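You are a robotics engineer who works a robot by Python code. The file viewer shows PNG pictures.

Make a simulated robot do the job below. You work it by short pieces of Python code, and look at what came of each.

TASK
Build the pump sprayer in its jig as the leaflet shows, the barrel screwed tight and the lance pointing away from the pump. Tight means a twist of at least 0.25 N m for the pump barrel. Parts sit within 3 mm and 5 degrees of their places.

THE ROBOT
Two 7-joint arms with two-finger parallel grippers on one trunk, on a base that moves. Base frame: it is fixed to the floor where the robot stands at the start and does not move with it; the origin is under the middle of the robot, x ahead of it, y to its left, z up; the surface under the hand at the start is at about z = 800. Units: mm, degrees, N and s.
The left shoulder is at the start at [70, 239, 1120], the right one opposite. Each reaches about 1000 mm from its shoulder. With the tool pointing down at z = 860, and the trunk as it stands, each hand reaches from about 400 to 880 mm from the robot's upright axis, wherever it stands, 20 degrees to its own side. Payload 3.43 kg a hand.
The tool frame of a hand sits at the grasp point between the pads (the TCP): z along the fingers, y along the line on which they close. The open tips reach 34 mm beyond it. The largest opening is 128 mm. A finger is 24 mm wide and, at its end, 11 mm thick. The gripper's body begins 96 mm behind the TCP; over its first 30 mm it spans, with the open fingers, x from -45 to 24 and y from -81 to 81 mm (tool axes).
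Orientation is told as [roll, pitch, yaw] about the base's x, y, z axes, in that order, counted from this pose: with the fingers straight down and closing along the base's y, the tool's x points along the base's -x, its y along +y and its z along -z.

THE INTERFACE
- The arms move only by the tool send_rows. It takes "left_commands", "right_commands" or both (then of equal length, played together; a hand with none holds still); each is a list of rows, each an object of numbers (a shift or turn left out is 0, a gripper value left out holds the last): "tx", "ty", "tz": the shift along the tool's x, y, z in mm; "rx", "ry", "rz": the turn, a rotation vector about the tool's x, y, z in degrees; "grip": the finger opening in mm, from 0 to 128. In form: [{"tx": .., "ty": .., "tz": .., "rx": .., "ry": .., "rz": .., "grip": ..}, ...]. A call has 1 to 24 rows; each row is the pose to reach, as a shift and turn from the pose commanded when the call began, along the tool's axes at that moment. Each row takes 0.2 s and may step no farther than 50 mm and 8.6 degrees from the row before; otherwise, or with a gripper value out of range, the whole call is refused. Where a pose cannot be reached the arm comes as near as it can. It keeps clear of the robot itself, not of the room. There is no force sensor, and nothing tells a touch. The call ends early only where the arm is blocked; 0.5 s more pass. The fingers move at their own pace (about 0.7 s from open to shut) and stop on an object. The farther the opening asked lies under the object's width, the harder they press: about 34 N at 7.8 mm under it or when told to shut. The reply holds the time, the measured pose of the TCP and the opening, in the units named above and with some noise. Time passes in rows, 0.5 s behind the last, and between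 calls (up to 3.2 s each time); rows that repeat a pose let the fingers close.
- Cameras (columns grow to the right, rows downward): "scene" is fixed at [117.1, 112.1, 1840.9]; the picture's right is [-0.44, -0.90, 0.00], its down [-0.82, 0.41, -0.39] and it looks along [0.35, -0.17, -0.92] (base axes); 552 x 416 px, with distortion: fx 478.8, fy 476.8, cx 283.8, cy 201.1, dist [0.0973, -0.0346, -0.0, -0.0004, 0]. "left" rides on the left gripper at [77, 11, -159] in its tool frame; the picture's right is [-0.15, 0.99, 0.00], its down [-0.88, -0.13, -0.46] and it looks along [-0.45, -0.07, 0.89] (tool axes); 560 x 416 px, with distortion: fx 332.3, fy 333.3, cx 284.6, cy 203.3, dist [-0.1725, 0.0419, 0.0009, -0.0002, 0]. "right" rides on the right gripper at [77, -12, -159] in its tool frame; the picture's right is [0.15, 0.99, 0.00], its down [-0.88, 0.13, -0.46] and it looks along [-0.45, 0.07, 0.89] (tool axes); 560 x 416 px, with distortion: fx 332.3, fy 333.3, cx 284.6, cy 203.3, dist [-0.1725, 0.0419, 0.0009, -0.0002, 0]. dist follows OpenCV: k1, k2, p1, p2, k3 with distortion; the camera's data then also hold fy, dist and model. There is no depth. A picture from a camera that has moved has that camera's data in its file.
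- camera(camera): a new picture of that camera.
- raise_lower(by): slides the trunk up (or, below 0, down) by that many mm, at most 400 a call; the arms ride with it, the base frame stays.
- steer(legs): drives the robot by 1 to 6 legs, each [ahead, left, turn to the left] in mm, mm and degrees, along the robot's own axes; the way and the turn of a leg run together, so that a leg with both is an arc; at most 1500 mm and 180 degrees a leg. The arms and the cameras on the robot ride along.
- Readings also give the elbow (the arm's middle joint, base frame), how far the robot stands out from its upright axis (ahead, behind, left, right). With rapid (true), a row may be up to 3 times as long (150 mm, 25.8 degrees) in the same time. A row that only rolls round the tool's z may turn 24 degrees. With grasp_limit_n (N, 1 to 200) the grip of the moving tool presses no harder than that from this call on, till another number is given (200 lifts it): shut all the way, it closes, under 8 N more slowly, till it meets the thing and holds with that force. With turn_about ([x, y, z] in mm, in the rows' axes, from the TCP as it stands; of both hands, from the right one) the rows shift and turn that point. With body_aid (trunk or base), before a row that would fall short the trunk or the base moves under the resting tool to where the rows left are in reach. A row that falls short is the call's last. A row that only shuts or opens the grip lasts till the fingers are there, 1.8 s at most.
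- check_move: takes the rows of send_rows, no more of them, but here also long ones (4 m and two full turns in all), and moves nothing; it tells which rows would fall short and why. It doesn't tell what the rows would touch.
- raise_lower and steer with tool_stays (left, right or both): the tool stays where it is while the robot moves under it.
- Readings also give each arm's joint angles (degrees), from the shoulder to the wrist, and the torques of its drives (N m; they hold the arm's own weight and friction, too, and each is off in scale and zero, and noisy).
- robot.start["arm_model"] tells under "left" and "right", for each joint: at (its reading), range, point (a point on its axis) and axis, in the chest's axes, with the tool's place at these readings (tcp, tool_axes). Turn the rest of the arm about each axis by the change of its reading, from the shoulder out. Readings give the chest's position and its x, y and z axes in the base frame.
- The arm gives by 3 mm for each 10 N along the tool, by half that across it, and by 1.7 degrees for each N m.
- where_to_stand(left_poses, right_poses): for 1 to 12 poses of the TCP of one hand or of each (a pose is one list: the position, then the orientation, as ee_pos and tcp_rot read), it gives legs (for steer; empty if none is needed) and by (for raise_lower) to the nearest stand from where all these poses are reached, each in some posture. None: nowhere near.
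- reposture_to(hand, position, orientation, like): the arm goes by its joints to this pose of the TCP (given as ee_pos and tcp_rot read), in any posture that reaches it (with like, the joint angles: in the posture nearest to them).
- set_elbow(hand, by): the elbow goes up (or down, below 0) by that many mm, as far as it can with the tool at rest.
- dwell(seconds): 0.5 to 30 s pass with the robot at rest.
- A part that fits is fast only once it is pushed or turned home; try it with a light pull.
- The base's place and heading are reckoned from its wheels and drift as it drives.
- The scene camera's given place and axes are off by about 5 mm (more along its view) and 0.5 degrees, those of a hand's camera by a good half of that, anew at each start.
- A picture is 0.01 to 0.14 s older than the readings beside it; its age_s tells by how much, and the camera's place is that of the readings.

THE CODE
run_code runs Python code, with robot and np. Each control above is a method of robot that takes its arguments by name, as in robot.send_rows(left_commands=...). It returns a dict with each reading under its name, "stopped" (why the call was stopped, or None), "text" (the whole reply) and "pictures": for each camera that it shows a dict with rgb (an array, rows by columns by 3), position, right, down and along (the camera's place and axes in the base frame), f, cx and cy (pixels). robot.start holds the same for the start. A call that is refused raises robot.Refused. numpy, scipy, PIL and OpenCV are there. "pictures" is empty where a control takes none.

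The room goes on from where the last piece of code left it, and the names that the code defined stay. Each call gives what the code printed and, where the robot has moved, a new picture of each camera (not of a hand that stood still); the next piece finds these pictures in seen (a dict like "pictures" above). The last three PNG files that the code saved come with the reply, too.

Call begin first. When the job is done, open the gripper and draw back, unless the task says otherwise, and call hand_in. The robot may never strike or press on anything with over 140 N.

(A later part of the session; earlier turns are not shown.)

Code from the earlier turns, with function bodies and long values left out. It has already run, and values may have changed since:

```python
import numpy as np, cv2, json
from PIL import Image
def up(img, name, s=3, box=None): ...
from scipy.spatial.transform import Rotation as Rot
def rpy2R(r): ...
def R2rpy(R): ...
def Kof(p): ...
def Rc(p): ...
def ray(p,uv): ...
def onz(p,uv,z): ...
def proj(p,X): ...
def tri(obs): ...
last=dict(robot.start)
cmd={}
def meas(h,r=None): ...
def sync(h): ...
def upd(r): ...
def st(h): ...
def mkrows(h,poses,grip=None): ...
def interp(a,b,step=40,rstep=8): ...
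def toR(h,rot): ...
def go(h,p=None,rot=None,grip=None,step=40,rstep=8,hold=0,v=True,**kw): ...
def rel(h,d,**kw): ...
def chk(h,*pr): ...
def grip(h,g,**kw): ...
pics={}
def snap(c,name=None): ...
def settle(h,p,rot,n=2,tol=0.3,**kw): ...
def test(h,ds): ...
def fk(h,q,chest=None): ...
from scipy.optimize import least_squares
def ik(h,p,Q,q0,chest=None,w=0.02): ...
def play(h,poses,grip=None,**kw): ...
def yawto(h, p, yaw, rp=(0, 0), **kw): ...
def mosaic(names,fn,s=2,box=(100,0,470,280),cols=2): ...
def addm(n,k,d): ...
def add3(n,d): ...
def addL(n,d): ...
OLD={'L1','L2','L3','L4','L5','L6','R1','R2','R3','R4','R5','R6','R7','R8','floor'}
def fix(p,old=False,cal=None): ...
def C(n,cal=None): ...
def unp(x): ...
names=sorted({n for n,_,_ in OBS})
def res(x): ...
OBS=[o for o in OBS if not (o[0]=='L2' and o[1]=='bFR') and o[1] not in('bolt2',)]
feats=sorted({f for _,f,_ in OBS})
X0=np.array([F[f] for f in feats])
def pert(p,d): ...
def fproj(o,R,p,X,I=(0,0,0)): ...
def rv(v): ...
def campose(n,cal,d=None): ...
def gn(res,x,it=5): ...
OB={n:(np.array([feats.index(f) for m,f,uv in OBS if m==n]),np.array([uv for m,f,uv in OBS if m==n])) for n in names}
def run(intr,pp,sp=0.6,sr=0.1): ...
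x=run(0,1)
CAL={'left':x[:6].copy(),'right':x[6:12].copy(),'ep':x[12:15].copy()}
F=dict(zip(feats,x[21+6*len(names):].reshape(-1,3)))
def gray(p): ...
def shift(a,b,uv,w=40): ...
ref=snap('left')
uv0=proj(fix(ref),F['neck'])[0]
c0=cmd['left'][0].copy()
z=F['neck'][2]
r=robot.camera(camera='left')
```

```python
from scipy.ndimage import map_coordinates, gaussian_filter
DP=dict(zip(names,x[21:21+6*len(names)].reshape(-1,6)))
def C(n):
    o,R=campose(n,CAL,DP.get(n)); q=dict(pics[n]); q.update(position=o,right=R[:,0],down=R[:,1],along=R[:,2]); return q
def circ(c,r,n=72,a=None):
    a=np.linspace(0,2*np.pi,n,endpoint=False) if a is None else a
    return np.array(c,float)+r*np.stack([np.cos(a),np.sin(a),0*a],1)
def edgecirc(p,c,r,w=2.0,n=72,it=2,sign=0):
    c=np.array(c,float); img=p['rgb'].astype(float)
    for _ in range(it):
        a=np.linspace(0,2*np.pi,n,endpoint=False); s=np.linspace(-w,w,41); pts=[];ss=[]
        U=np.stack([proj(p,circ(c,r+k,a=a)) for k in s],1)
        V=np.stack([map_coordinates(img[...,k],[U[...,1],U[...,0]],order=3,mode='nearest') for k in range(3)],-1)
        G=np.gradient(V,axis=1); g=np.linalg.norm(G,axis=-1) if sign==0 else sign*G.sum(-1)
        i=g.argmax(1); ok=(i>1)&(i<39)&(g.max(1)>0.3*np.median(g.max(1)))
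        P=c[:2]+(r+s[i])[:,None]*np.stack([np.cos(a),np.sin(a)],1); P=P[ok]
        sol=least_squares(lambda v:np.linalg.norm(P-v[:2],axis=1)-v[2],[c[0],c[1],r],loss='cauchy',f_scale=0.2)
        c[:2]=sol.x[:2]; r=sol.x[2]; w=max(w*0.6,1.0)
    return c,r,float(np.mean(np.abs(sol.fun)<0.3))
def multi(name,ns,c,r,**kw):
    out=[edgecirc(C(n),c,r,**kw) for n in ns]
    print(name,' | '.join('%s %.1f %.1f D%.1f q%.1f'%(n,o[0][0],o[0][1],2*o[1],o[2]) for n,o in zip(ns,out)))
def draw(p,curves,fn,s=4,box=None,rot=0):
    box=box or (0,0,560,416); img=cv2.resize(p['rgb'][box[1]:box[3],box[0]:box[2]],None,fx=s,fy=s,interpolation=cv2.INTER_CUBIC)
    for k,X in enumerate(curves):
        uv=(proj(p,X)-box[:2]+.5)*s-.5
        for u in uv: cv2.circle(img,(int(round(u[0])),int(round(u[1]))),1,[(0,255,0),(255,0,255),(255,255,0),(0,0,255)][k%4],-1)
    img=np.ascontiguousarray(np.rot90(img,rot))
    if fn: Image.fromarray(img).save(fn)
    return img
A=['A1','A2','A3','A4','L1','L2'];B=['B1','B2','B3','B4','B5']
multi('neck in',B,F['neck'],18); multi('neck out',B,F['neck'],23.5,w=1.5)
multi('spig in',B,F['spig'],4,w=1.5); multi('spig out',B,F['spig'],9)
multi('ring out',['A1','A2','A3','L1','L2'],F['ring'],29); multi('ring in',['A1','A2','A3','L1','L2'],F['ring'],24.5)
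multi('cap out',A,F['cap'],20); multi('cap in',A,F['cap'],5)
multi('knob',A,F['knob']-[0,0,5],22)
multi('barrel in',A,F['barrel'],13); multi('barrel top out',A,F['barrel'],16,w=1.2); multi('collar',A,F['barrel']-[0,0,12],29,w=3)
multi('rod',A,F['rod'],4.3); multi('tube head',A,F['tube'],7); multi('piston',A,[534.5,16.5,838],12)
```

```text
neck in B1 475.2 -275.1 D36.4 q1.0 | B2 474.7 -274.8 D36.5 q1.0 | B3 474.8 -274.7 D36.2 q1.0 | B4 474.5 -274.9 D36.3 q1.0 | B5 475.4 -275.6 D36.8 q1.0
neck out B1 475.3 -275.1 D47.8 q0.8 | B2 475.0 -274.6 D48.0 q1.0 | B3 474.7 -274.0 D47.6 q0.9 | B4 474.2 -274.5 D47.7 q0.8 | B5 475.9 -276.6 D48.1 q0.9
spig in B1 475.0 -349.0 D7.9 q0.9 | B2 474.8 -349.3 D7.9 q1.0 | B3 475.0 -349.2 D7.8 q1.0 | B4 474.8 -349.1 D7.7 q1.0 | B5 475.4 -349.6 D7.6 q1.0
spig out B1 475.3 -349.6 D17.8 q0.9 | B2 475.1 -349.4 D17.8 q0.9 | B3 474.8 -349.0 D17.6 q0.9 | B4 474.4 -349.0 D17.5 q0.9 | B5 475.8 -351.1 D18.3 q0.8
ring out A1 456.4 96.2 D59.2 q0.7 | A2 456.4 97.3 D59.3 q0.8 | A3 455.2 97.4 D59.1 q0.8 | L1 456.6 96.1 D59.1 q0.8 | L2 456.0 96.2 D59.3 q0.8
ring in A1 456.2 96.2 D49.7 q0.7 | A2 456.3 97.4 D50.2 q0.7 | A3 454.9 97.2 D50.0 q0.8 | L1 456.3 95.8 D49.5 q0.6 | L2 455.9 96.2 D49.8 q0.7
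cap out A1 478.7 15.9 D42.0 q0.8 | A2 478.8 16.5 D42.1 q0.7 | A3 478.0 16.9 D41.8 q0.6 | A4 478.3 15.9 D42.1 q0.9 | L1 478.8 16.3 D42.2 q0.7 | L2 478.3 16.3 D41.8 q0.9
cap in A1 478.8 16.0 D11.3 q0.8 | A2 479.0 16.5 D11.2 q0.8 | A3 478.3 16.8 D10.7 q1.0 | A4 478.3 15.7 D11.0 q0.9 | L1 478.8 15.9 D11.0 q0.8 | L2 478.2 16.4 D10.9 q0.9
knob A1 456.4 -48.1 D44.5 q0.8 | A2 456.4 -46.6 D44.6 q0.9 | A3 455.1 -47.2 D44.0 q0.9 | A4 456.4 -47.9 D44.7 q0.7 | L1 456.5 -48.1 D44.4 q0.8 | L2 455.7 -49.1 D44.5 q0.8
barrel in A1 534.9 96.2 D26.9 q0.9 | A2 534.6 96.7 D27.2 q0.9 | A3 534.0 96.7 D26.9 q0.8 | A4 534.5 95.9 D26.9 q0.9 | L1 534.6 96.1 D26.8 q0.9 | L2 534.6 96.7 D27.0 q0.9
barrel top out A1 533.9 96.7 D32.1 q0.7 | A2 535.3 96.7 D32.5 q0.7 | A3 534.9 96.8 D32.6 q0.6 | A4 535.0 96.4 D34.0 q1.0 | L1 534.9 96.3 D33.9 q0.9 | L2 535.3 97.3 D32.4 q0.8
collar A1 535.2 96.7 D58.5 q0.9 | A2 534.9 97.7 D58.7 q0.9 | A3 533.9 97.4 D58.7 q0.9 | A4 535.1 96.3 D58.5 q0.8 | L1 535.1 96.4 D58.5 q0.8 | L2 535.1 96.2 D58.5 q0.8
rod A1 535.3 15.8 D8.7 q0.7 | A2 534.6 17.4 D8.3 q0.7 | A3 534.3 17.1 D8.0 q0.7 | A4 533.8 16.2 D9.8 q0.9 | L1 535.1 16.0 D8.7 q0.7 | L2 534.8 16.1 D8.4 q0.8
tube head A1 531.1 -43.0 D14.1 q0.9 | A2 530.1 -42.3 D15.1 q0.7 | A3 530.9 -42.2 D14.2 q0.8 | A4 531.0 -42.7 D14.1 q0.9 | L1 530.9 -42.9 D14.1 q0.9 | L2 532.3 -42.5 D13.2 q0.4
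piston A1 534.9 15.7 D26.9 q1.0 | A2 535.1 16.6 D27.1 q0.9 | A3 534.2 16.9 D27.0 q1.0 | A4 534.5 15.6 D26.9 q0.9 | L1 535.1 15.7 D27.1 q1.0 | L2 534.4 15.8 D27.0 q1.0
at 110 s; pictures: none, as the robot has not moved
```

```python
ring=np.array([456.2,96.6,818.5]); bar=np.array([534.6,96.5,961.5]); capc=np.array([478.6,16.3,824.5]); knob=np.array([456.3,-47.3,840]); neck=np.array([474.9,-274.8,975.6]); spig=np.array([474.9,-349.2,976.])
def at(c,z): return np.array([c[0],c[1],z])
cur=[circ(at(ring,818.5),27.2),circ(at(bar,961.5),16.5),circ(at(bar,949.5),29.2),circ(at(bar,927.5),29.2),circ(at(bar,838),16.5),circ(at(capc,824.5),21),circ(at(capc,808),21),circ(at(knob,836),22),circ(at(knob,826),22),circ(at(knob,808),9)]
draw(C('L5'),cur,'a.png',6,(195,70,390,280),rot=-1)
cur=[circ(neck,24),circ(at(neck,956),24),circ(spig,9),circ(at(spig,956),9)]
draw(C('R5'),cur,'b.png',6,(170,60,340,220),rot=1)
up(np.rot90(pics['R5']['rgb'],1).copy(),'c.png',6,(50,110,230,290))
```

```text
at 110 s; pictures: a.png, b.png, c.png
```

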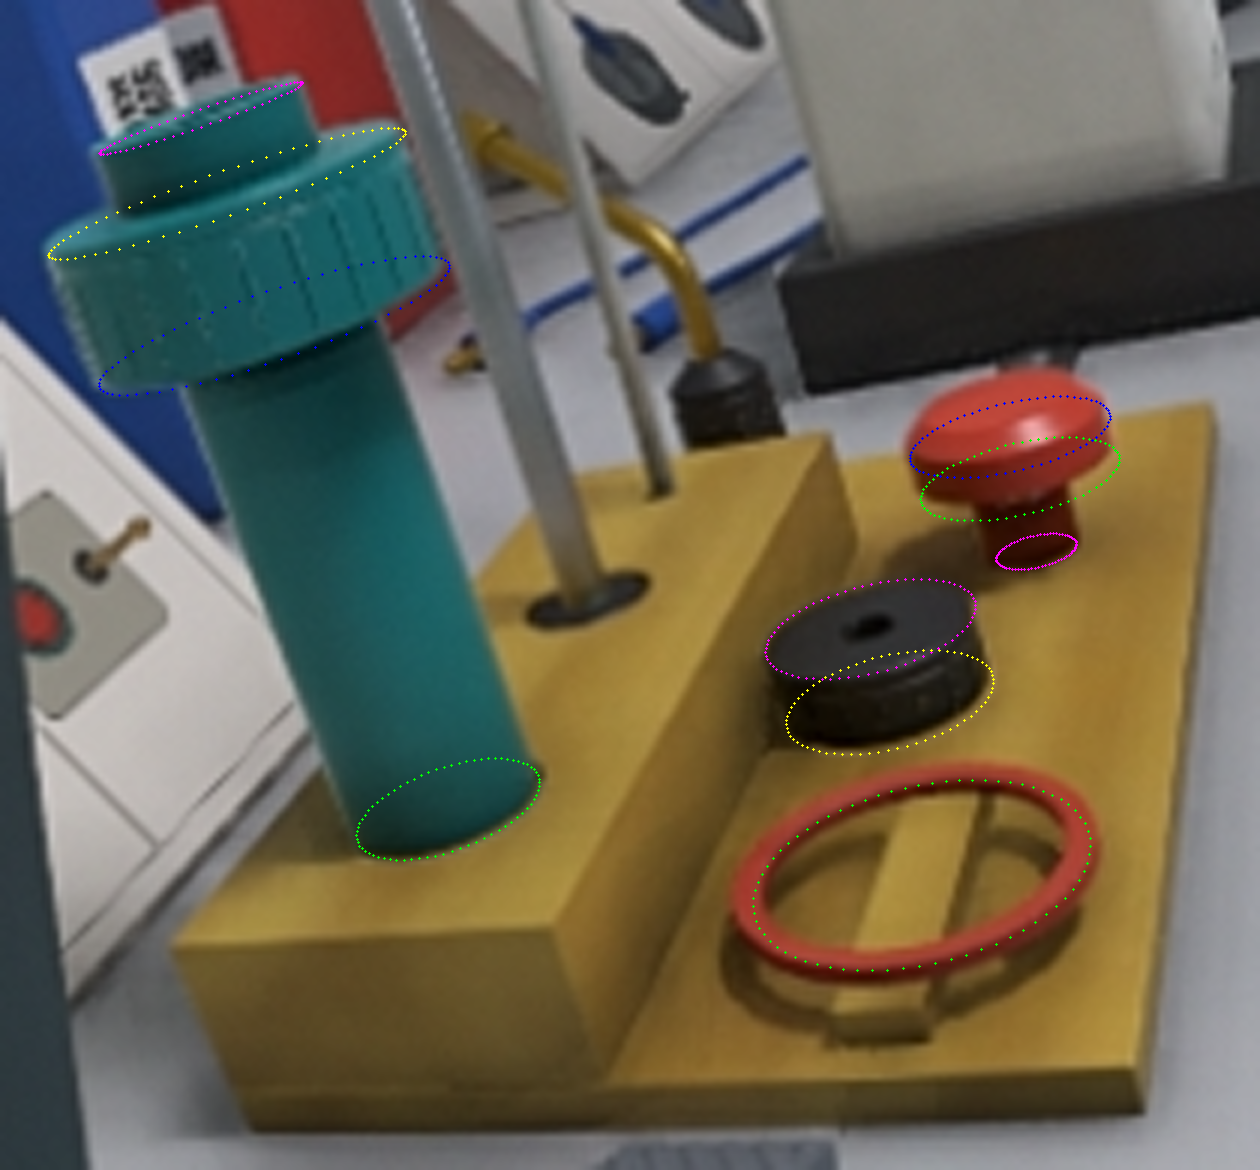

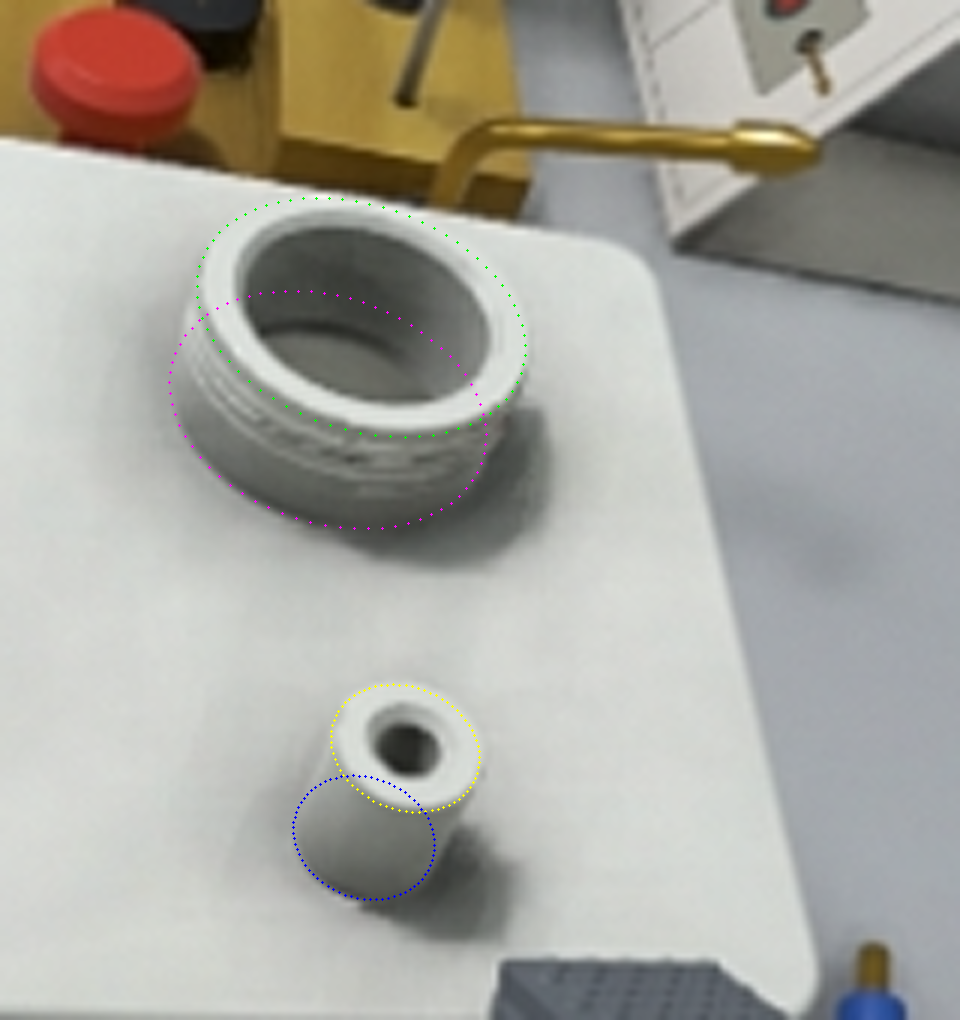

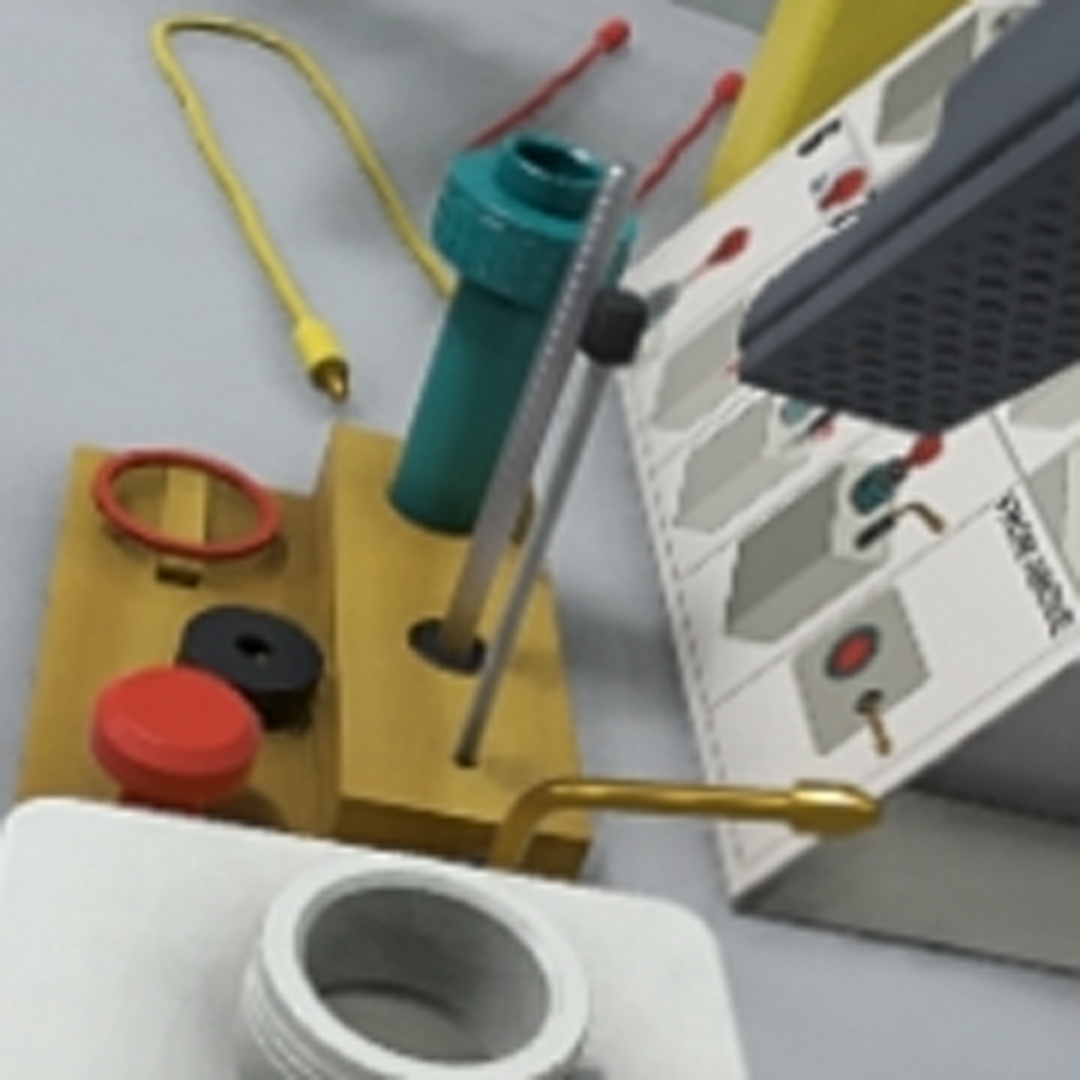

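```python
yawto('left',[470,-100,1100],90)
chk('right',([430,-560,1200],[0,0,0]),([420,-520,1130],[45,0,-10]),([420,-490,1010],[75,0,-15]))
q,e=ik('right',np.array([420,-490,1010.]),rpy2R([75,0,-15]),np.array([-41.5,103.7,49.2,104.8,143.1,-75.5,21.1])); print(q,e); print(np.array(fk('right',q)[2]))
```

```text
left [468.9, -99.4, 1099.5] [-0.2, 0.0, 90.1] gap 128.0 q [139.0, 38.3, -119.3, 115.4, -54.8, 79.6, -26.4] t 113.1 
every row is in reach
[-57.72  98.39  44.81 135.63 164.   -21.16   4.5 ] 0.007930793482741871
[[  50.85 -458.25 1120.76]
 [  51.46 -534.35 1120.7 ]
 [  68.3  -661.38 1130.7 ]
 [ 139.3  -954.17 1146.55]
 [ 227.66 -889.64 1120.  ]
 [ 361.02 -710.21 1071.08]
 [ 374.78 -658.92 1056.76]]
at 113 s; pictures: scene, left
```

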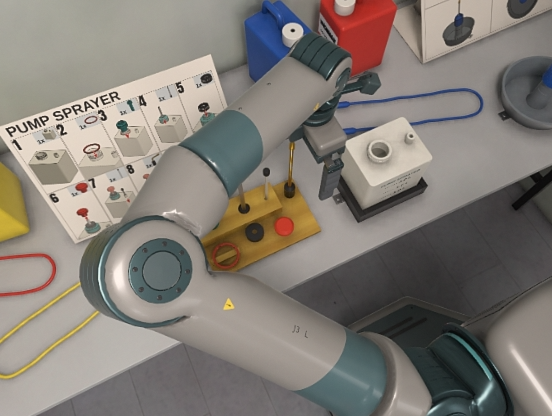

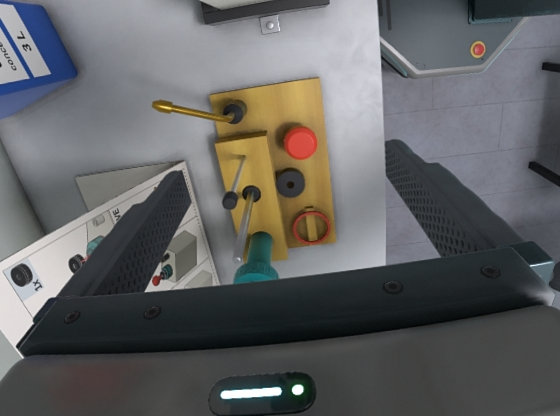

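```python
sync('right')
go('right',[430,-560,1200],[0,0,0])
go('right',[420,-520,1130],[45,0,-10]); print(last['right_elbow'],last['stands out'])
go('right',[420,-490,1020],[72,0,-15]); print(last['right_elbow'],last['stands out'])
p=snap('right','O1'); up(np.rot90(p['rgb'],1).copy(),'a.png',3,(0,100,300,460))
```

```text
right [430.7, -559.9, 1200.2] [0.1, 0.1, -0.1] gap 127.9 q [-21.2, 137.3, 49.3, 111.6, 136.6, -88.5, 50.9] t 114.8 
right [419.6, -519.4, 1129.7] [45.0, -0.2, -10.2] gap 127.9 q [-27.7, 110.1, 48.6, 127.5, 139.8, -54.7, 54.5] t 116.7 
[154.7, -928.2, 1260.6] [572.0, 299.0, 563.0, 716.0]
right [421.0, -486.7, 1020.3] [72.3, 0.0, -15.0] gap 127.9 q [-55.9, 98.4, 47.3, 137.1, 152.0, -21.6, 19.8] t 118.9 
[141.4, -952.9, 1148.1] [572.0, 299.0, 563.0, 738.0]
at 119 s; pictures: scene, right, a.png
```

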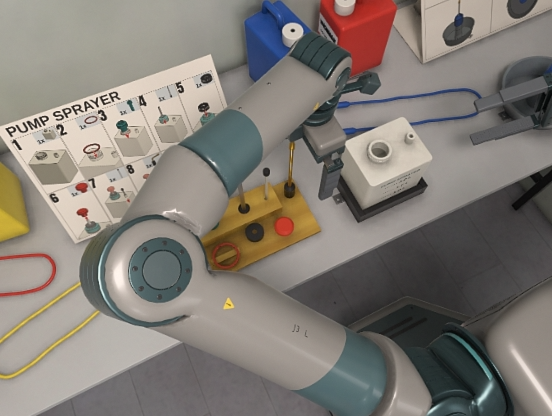

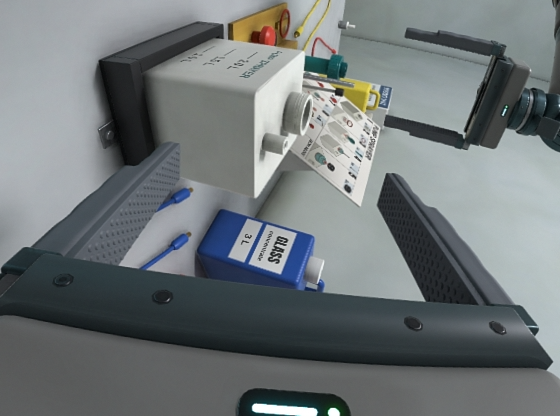

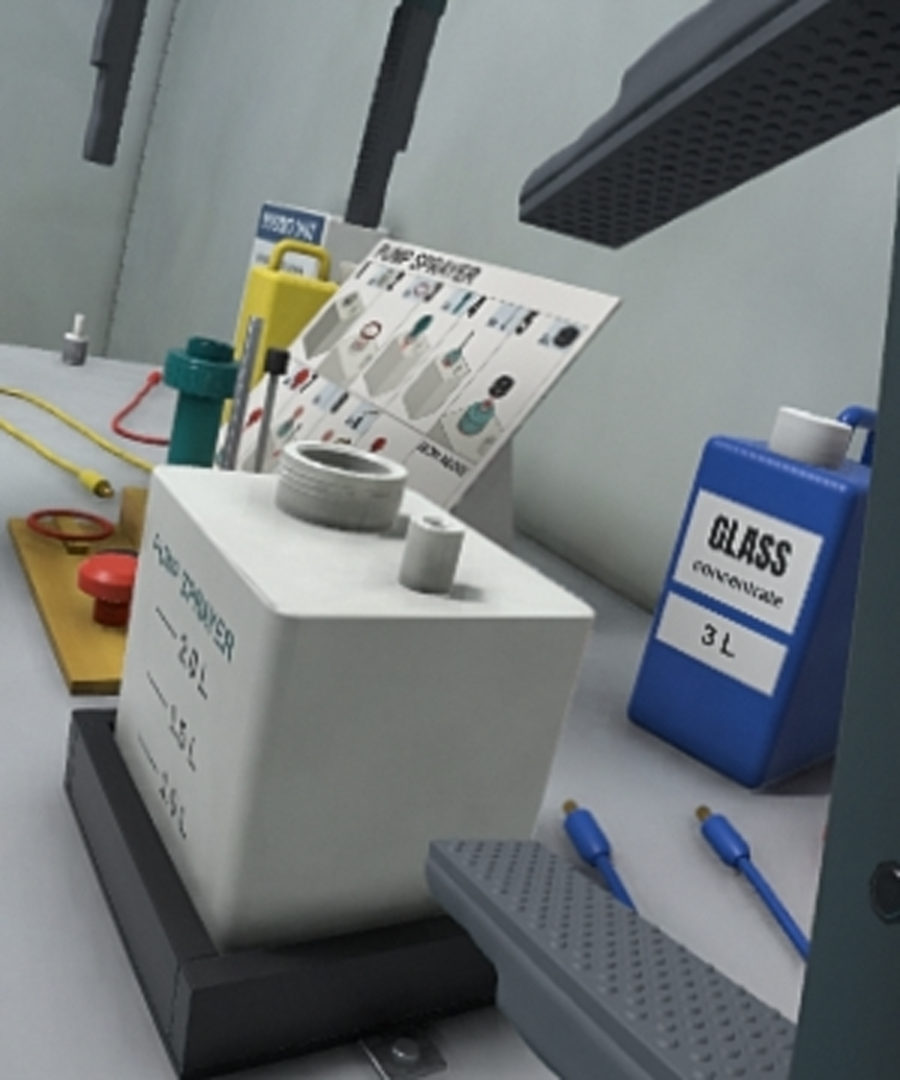

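```python
def side(p,c,z0,z1,half=50,s=8,fn=None,grid=True):
    c=np.array(c,float); d=c-p['position']; d[2]=0; d/=np.linalg.norm(d); u=np.array([d[1],-d[0],0])
    a=np.arange(-half*s,half*s+1)/s; z=np.arange(z1*s,z0*s-1,-1)/s
    X=np.array([c[0],c[1],0])+a[None,:,None]*u+z[:,None,None]*np.array([0,0,1.])
    uv=fproj(np.array(p['position']),Rc(p),p,X.reshape(-1,3)).reshape(len(z),len(a),2).astype(np.float32)
    img=cv2.remap(p['rgb'],uv[...,0],uv[...,1],cv2.INTER_CUBIC)
    if grid:
        for zz in range(int(np.ceil(z0/10))*10,int(z1)+1,10):
            y=int((z1-zz)*s); cv2.putText(img,str(zz),(2,y-2),0,0.45,(255,0,0),1)
            for xx in range(-half//10*10,half+1,10): cv2.drawMarker(img,(int((xx+half)*s),y),(0,255,0) if xx else (255,0,255),cv2.MARKER_CROSS,7,1)
    if fn: Image.fromarray(img).save(fn)
    return img
def top(p,c,half=40,s=10,fn=None,circles=()):
    c=np.array(c,float); a=np.arange(-half*s,half*s+1)/s
    X=c+(-a)[:,None,None]*np.array([1.,0,0])+(-a)[None,:,None]*np.array([0,1.,0])
    uv=fproj(np.array(p['position']),Rc(p),p,X.reshape(-1,3)).reshape(len(a),len(a),2).astype(np.float32)
    img=cv2.remap(p['rgb'],uv[...,0],uv[...,1],cv2.INTER_CUBIC)
    for r in circles:
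        for t in np.linspace(0,2*np.pi,90): cv2.circle(img,(int(round((half+r*np.cos(t))*s)),int(round((half+r*np.sin(t))*s))),1,(0,255,0),-1)
    cv2.drawMarker(img,(half*s,half*s),(255,0,255),cv2.MARKER_CROSS,15,1)
    if fn: Image.fromarray(img).save(fn)
    return img
def save(fn,*ims):
    h=max(i.shape[0] for i in ims); Image.fromarray(np.hstack([np.pad(i,((0,h-i.shape[0]),(0,4),(0,0))) for i in ims])).save(fn)
yawto('left',[475,-275,1030],65,grip=50); grip('left',50)
snap('left','G50'); o1=fix(snap('right','O2'))
grip('left',0); snap('left','G0')
yawto('left',None,155); o2=fix(snap('right','O3')); snap('left','G0b')
save('a.png',side(o1,neck,950,1230,100,4),side(o2,neck,950,1230,100,4))
save('b.png',side(o1,neck,950,1040,45,8),side(o2,neck,950,1040,45,8))
mosaic(['G50','G0'],'c.png',5,(200,100,360,280))
```

```text
left [475.0, -273.9, 1028.9] [-0.2, 0.1, 64.9] gap 49.9 q [127.1, 16.8, -112.5, 110.5, -58.9, 70.1, -34.6] t 120.5 
left [475.0, -274.4, 1029.2] [-0.2, 0.1, 64.9] gap 49.9 q [127.1, 16.9, -112.4, 110.5, -58.9, 70.0, -34.6] t 120.9 
left [474.0, -273.1, 1029.4] [-0.1, 0.1, 64.9] gap 0.1 q [127.1, 16.8, -112.4, 110.4, -58.8, 70.2, -34.6] t 121.7 
left [475.5, -274.4, 1028.5] [0.0, 0.0, 155.0] gap 0.1 q [140.5, 8.6, -130.2, 110.1, -42.8, 55.5, 41.8] t 124.6
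at 125 s; pictures: scene, left, a.png, b.png, c.png
```

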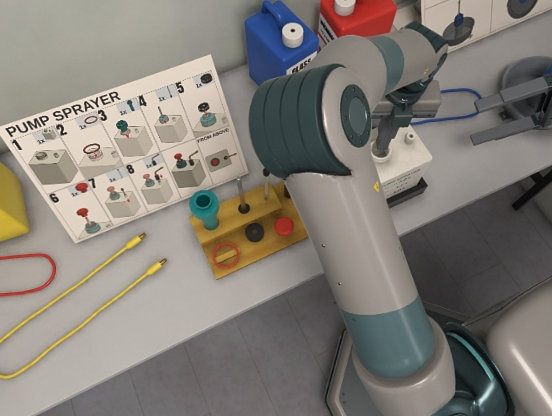

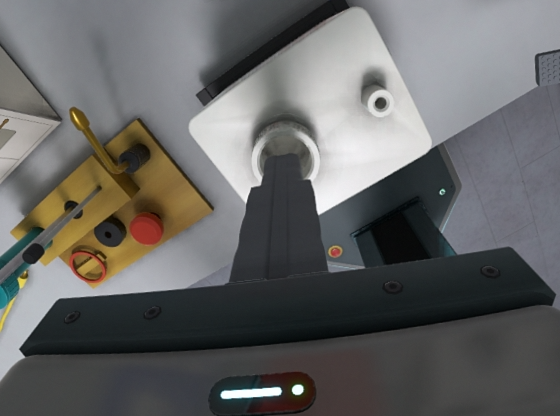

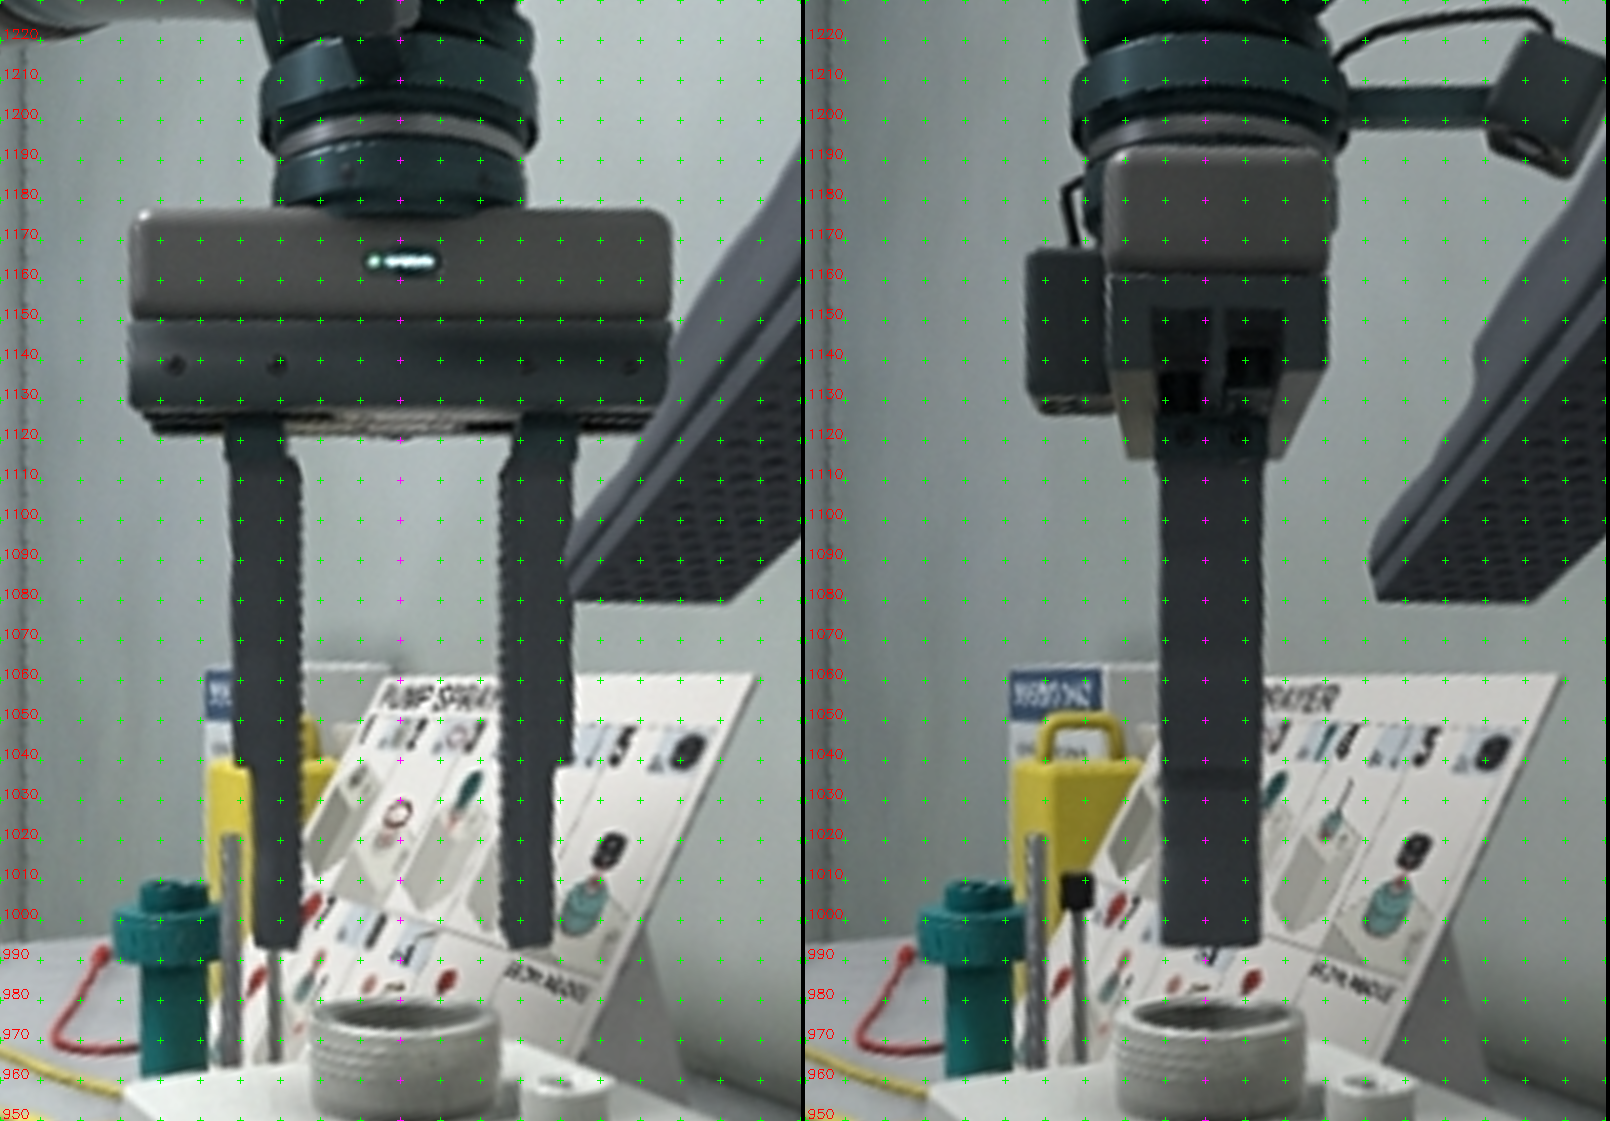

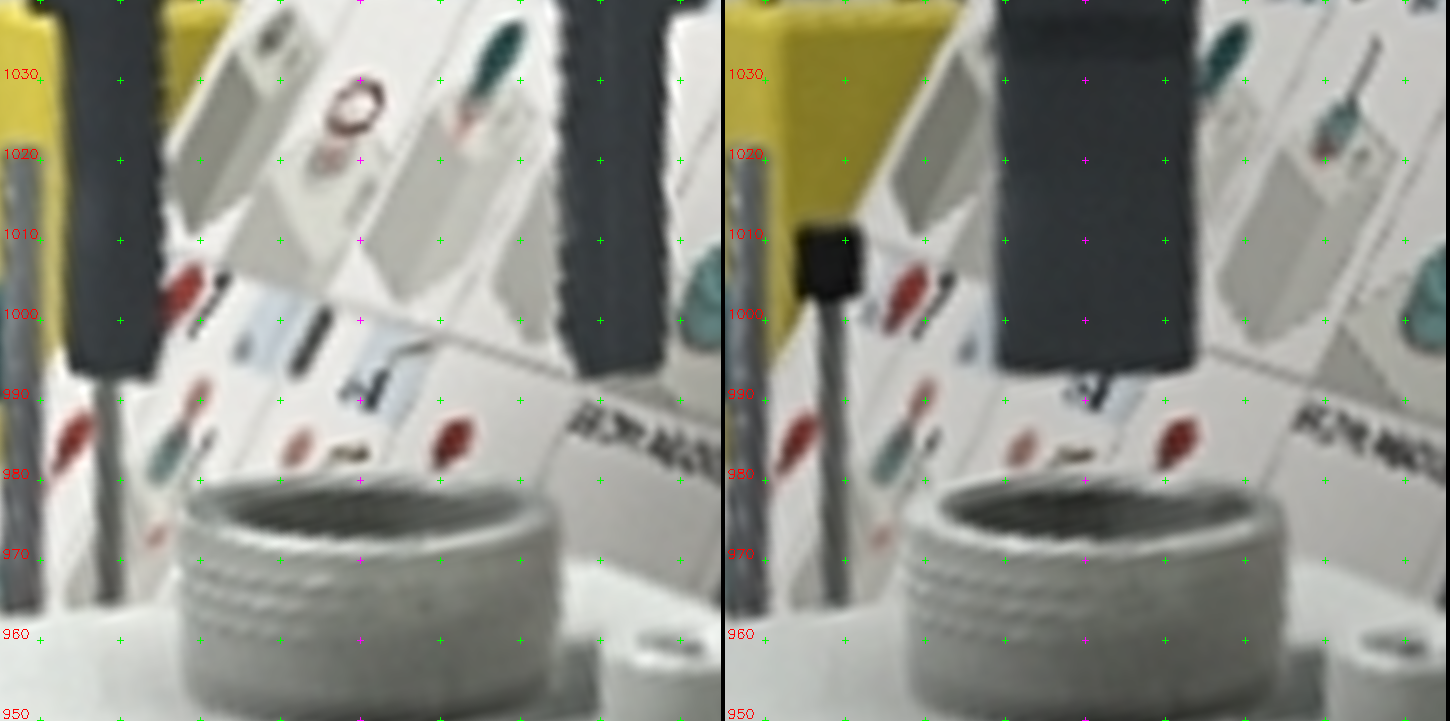

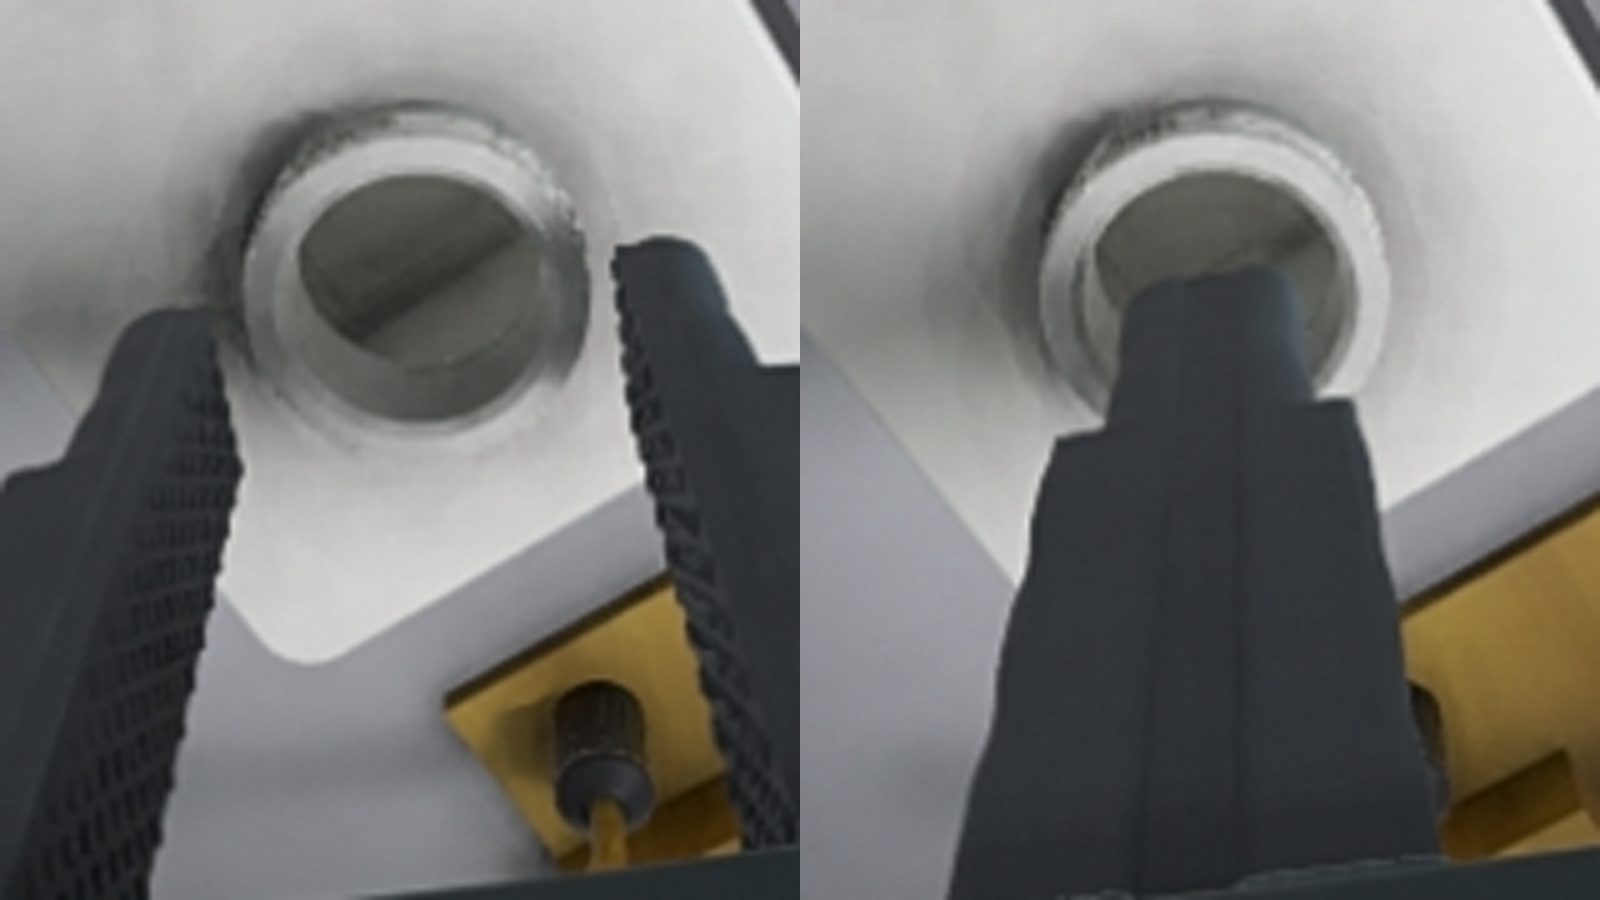

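```python
HE={}
for h in('left','right'):
    ps=[p for n,p in pics.items() if p['hand']==h]
    t=np.mean([p['tcp'][1].T@(p['position']-p['tcp'][0]) for p in ps],0); R=Rot.from_matrix([p['tcp'][1].T@Rc(p) for p in ps]).mean().as_matrix()
    HE[h]=(t,R); print(h,t,len(ps))
def toolcam(p):
    h=p['hand']; t,R=HE[h]; c=CAL[h]; o=t+R@c[:3]; R=R@rv(c[3:]); q=dict(p); q.update(position=o,right=R[:,0],down=R[:,1],along=R[:,2]); return q
tc=toolcam(pics['G0']); print(tc['position'])
def fingers(g):
    out=[]
    for sg in(-1,1):
        y=sg*g/2
        out+= [np.linspace([12,y,34],[12,y,0],18),np.linspace([12,y,34],[12,y+sg*11,34],8),np.linspace([12,y,34],[-12,y,34],13)]
    return [np.vstack(out)]
save('a.png',draw(toolcam(pics['G0']),fingers(0),None,8,(240,130,320,200)),draw(toolcam(pics['G50']),fingers(50),None,8,(215,130,355,210)))
save('b.png',draw(toolcam(pics['B1']),fingers(128),None,10,(150,155,210,215)),draw(toolcam(pics['B1']),fingers(128),None,10,(370,125,430,185)))
```

```text
left [  77.22   11.61 -158.55] 21
right [  77.12  -11.36 -158.26] 12
[  77.89   13.34 -163.81]
at 125 s; pictures: a.png, b.png
```

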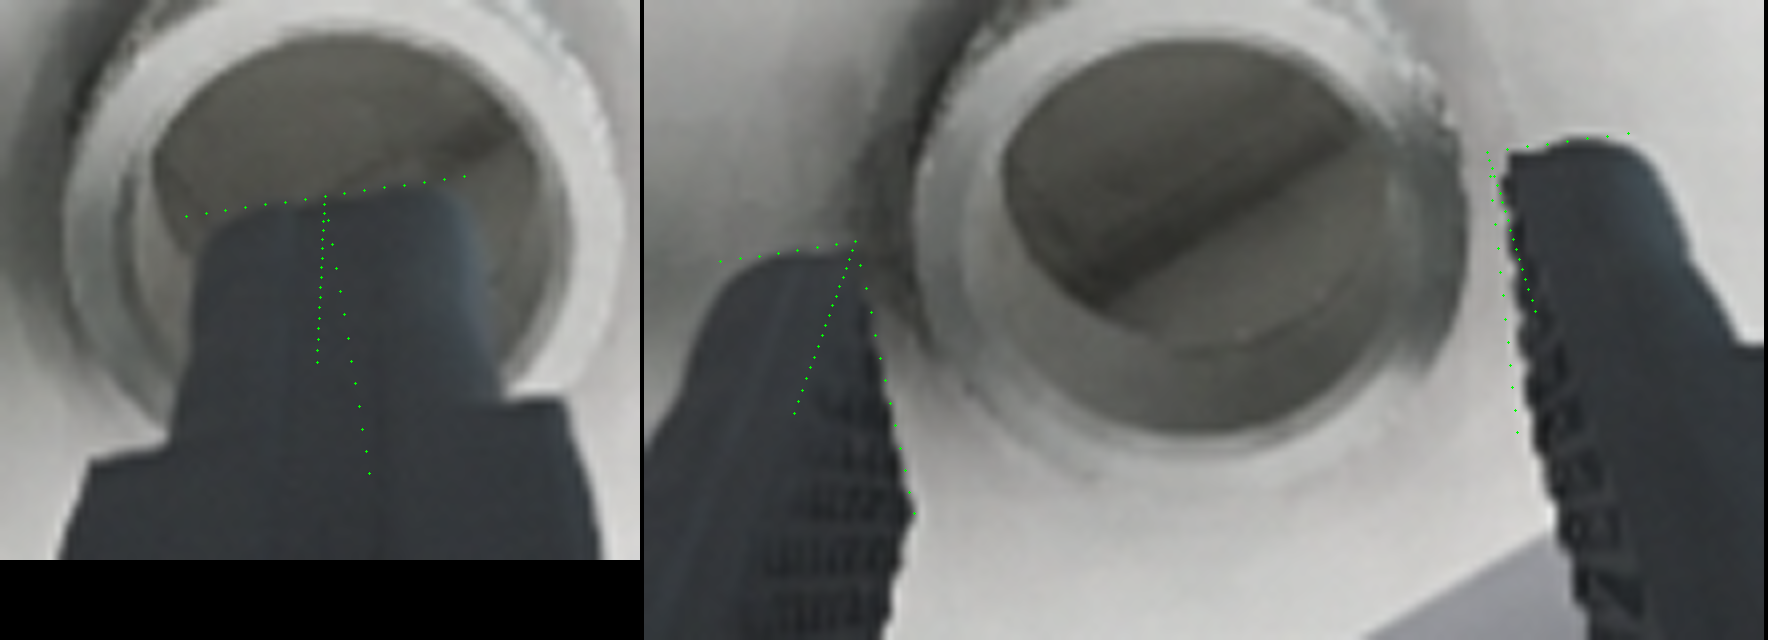

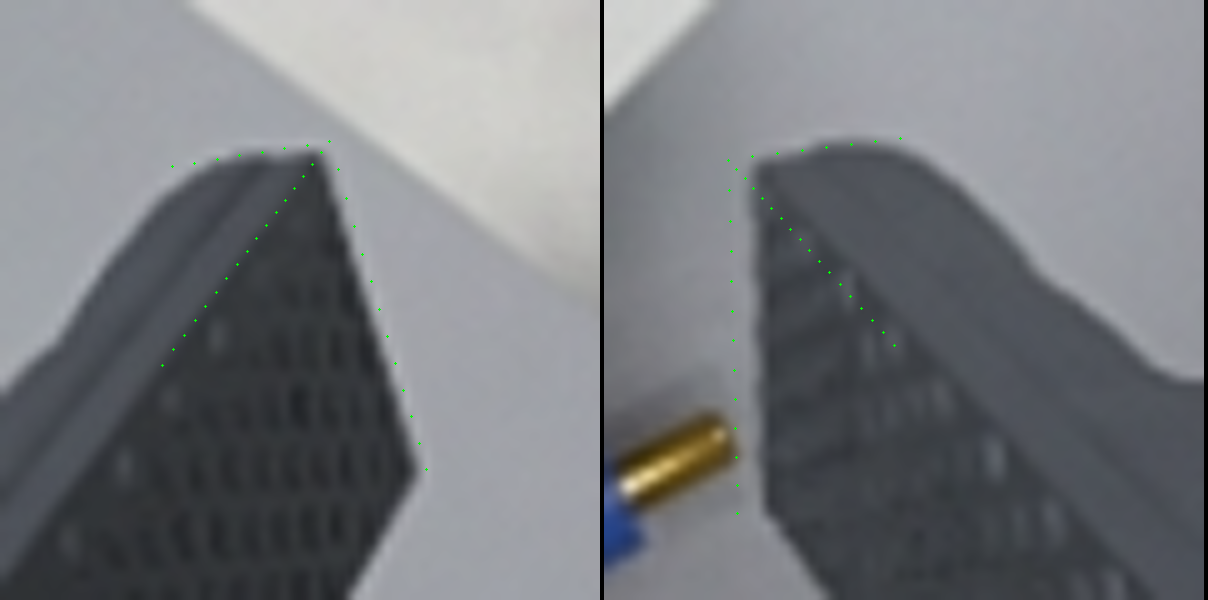

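```python
def best(p):
    # camera pose from the mean of the TCP reading and the camera's given place
    h=p['hand']; t,R=HE[h]; Qc=Rc(p)@R.T; Q=Rot.from_matrix([Qc,p['tcp'][1]]).mean().as_matrix()
    pos=0.5*(p['position']-Qc@t+p['tcp'][0]); tc=toolcam(p); o=pos+Q@tc['position']; Rw=Q@Rc(tc)
    q=dict(p); q.update(position=o,right=Rw[:,0],down=Rw[:,1],along=Rw[:,2],T=(pos,Q)); return q
def look(h,name=None): return best(snap(h,name))
def recmd(h,k=0.5):
    pm,Qm=meas(h); p,Q=cmd[h]; cmd[h]=(p+k*(pm-p),Q@Rot.from_rotvec(k*Rot.from_matrix(Q.T@Qm).as_rotvec()).as_matrix())
recmd('left')
yawto('left',[470,-260,1080],160,grip=70); recmd('left')
yawto('left',[456.2,96.6,1080],220); recmd('left')
yawto('left',[456.2,96.6,905],220); recmd('left')
p=look('left','ring1'); print(p['T'][0])
print(edgecirc(p,ring,29.5),edgecirc(p,ring,25))
top(p,at(ring,817),50,8,'a.png',(25,29.5)); print(last['left_elbow'])
```

```text
left [470.8, -260.2, 1082.1] [0.0, 0.0, 159.9] gap 70.2 q [144.4, 11.9, -127.9, 108.5, -39.6, 62.2, 43.9] t 125.7 
left [456.6, 96.7, 1077.5] [0.1, 0.0, -139.8] gap 70.2 q [141.2, 63.3, -123.2, 114.9, -65.4, 93.6, 85.6] t 128.2 
left [456.2, 98.7, 907.1] [-0.1, -0.1, -139.9] gap 70.2 q [119.4, 68.3, -122.4, 122.4, -83.7, 80.4, 90.1] t 130.1 
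[455.2   99.57 907.42]
(array([456.01,  94.13, 818.5 ]), np.float64(29.829506840580088), 0.9305555555555556) (array([455.84,  94.23, 818.5 ]), np.float64(25.16070802302175), 0.71875)
[218.5, 334.1, 1198.2]
at 130 s; pictures: scene, left, a.png
```

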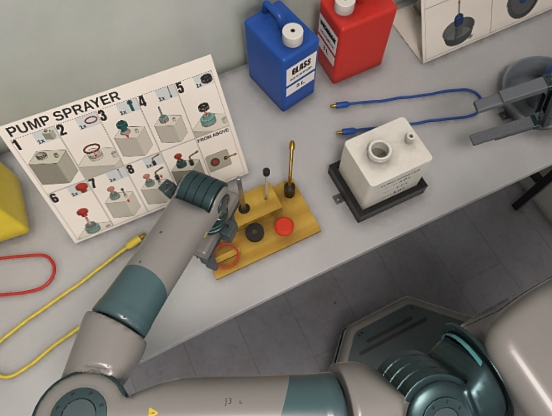

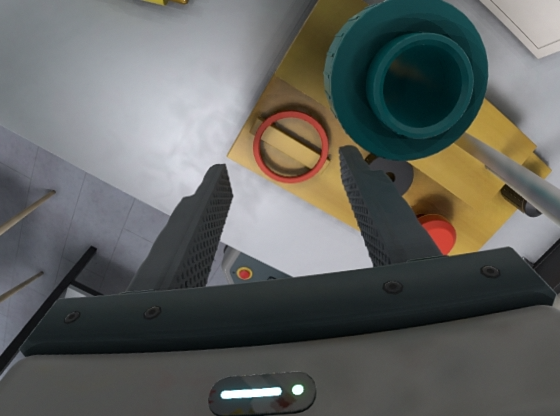

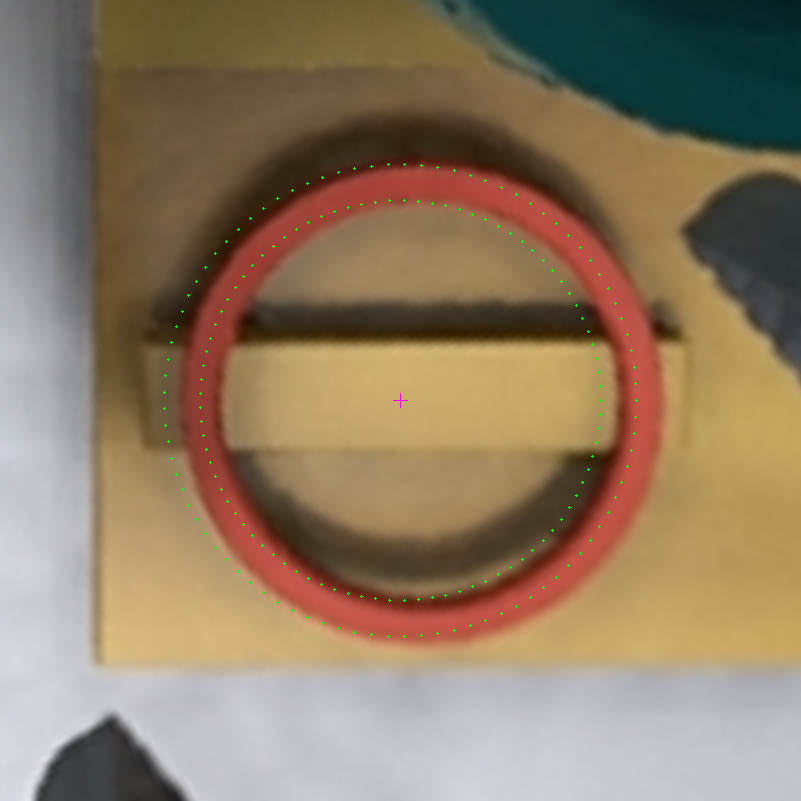

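```python
def edgepts(p,c,r,w=1.5,n=72,arc=None):
    img=p['rgb'].astype(float); a=np.linspace(0,2*np.pi,n,endpoint=False) if arc is None else np.radians(np.linspace(*arc,n)); s=np.linspace(-w,w,41)
    U=np.stack([proj(p,circ(c,r+k,a=a)) for k in s],1)
    V=np.stack([map_coordinates(img[...,k],[U[...,1],U[...,0]],order=3,mode='nearest') for k in range(3)],-1)
    g=np.linalg.norm(np.gradient(V,axis=1),axis=-1); i=g.argmax(1); ok=(i>1)&(i<39)&(g.max(1)>0.3*np.median(g.max(1)))&(U[:,20,1]>2)&(U[:,20,0]>2)&(U[:,20,0]<557)
    return U[np.arange(n),i][ok]
def withpose(p,d):
    pos,Q=p['T']; Z=rv(d[3:]); R=Z@Rc(p); q=dict(p); q.update(position=Z@(p['position']-pos)+pos+d[:3],right=R[:,0],down=R[:,1],along=R[:,2],T=(pos+d[:3],Z@Q)); return q
def rays(p,U):
    x=cv2.undistortPointsIter(np.array(U,float)[:,None],Kof(p),np.array(p['dist'],float),None,None,(3,30,1e-8))[:,0]; return np.c_[x,np.ones(len(x))]
def pnp(p,circles,pts=(),sp=1.5,sr=0.15,w=3,v=True):
    E=[]
    for c,r in circles:
        c2,r2,q=edgecirc(p,c,r,w=w,it=3); E.append(rays(p,edgepts(p,c2,r2,0.8)))
        if v: print('  circle off',(c2-c)[:2],'D %.2f vs %.2f'%(2*r2,2*r),'q %.2f'%q)
    def res(d):
        q=withpose(p,d); R=Rc(q); o=q['position']; out=[]
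        for (c,r),e in zip(circles,E):
            D=e@R.T; X=o+D*((c[2]-o[2])/D[:,2])[:,None]; out.append((np.linalg.norm(X[:,:2]-c[:2],axis=1)-r)/0.2*0.35)
        for X,uv in pts: out.append((proj(q,X)[0]-uv)/0.7)
        return np.r_[np.concatenate(out),d[:3]/sp,d[3:]/sr]
    s=least_squares(res,np.zeros(6),loss='soft_l1'); q=withpose(p,s.x)
    if v: print('pnp d',s.x,'TCP',q['T'][0],R2rpy(q['T'][1]))
    return q
q=pnp(p,[(ring,29.6),(at(bar,962),13.5),(at(bar,950.5),29.25)],[(F['rFL'],(226,155.5))],sp=3,sr=0.5)
print(p['tcp'][0],fix(pics['ring1'])['position']-p['position'], cmd['left'][0])
```

```text
circle off [-0.18 -2.48] D 59.66 vs 59.20 q 0.93
  circle off [ 1.08 -2.09] D 27.06 vs 27.00 q 1.00
  circle off [ 1.13 -2.48] D 59.04 vs 58.50 q 0.92
pnp d [-0.79  1.3  -1.27  0.57 -0.34  0.78] TCP [454.41 100.88 906.15] [  -0.32    0.56 -139.09]
[456.2  98.7 907.1] [-1.07  0.84  0.35] [456.2   97.65 906.05]
at 130 s; pictures: none, as the robot has not moved
```

```python
def off(p,c,r,w=3,**kw):
    c2,r2,q=edgecirc(p,c,r,w=w,it=3,**kw); d=c2-p['T'][0]; print('target-TCP',d,'D %.2f q %.2f'%(2*r2,q),'TCP',p['T'][0]); return d
rel('left',[1,-5,-30]); p=look('left'); d=off(p,ring,29.6)
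draw(toolcam(p),[circ([0,0,p['T'][0][2]-818.5],29.6)],'a.png',4,(180,40,420,240))
```

```text
left [457.6, 93.8, 876.1] [-0.2, -0.1, -139.9] gap 70.2 q [115.5, 67.4, -123.1, 122.7, -86.9, 77.1, 91.8] t 130.9 
target-TCP [ -0.26   0.55 -58.33] D 59.73 q 0.84 TCP [456.78  93.81 876.83]
at 131 s; pictures: scene, left, a.png
```

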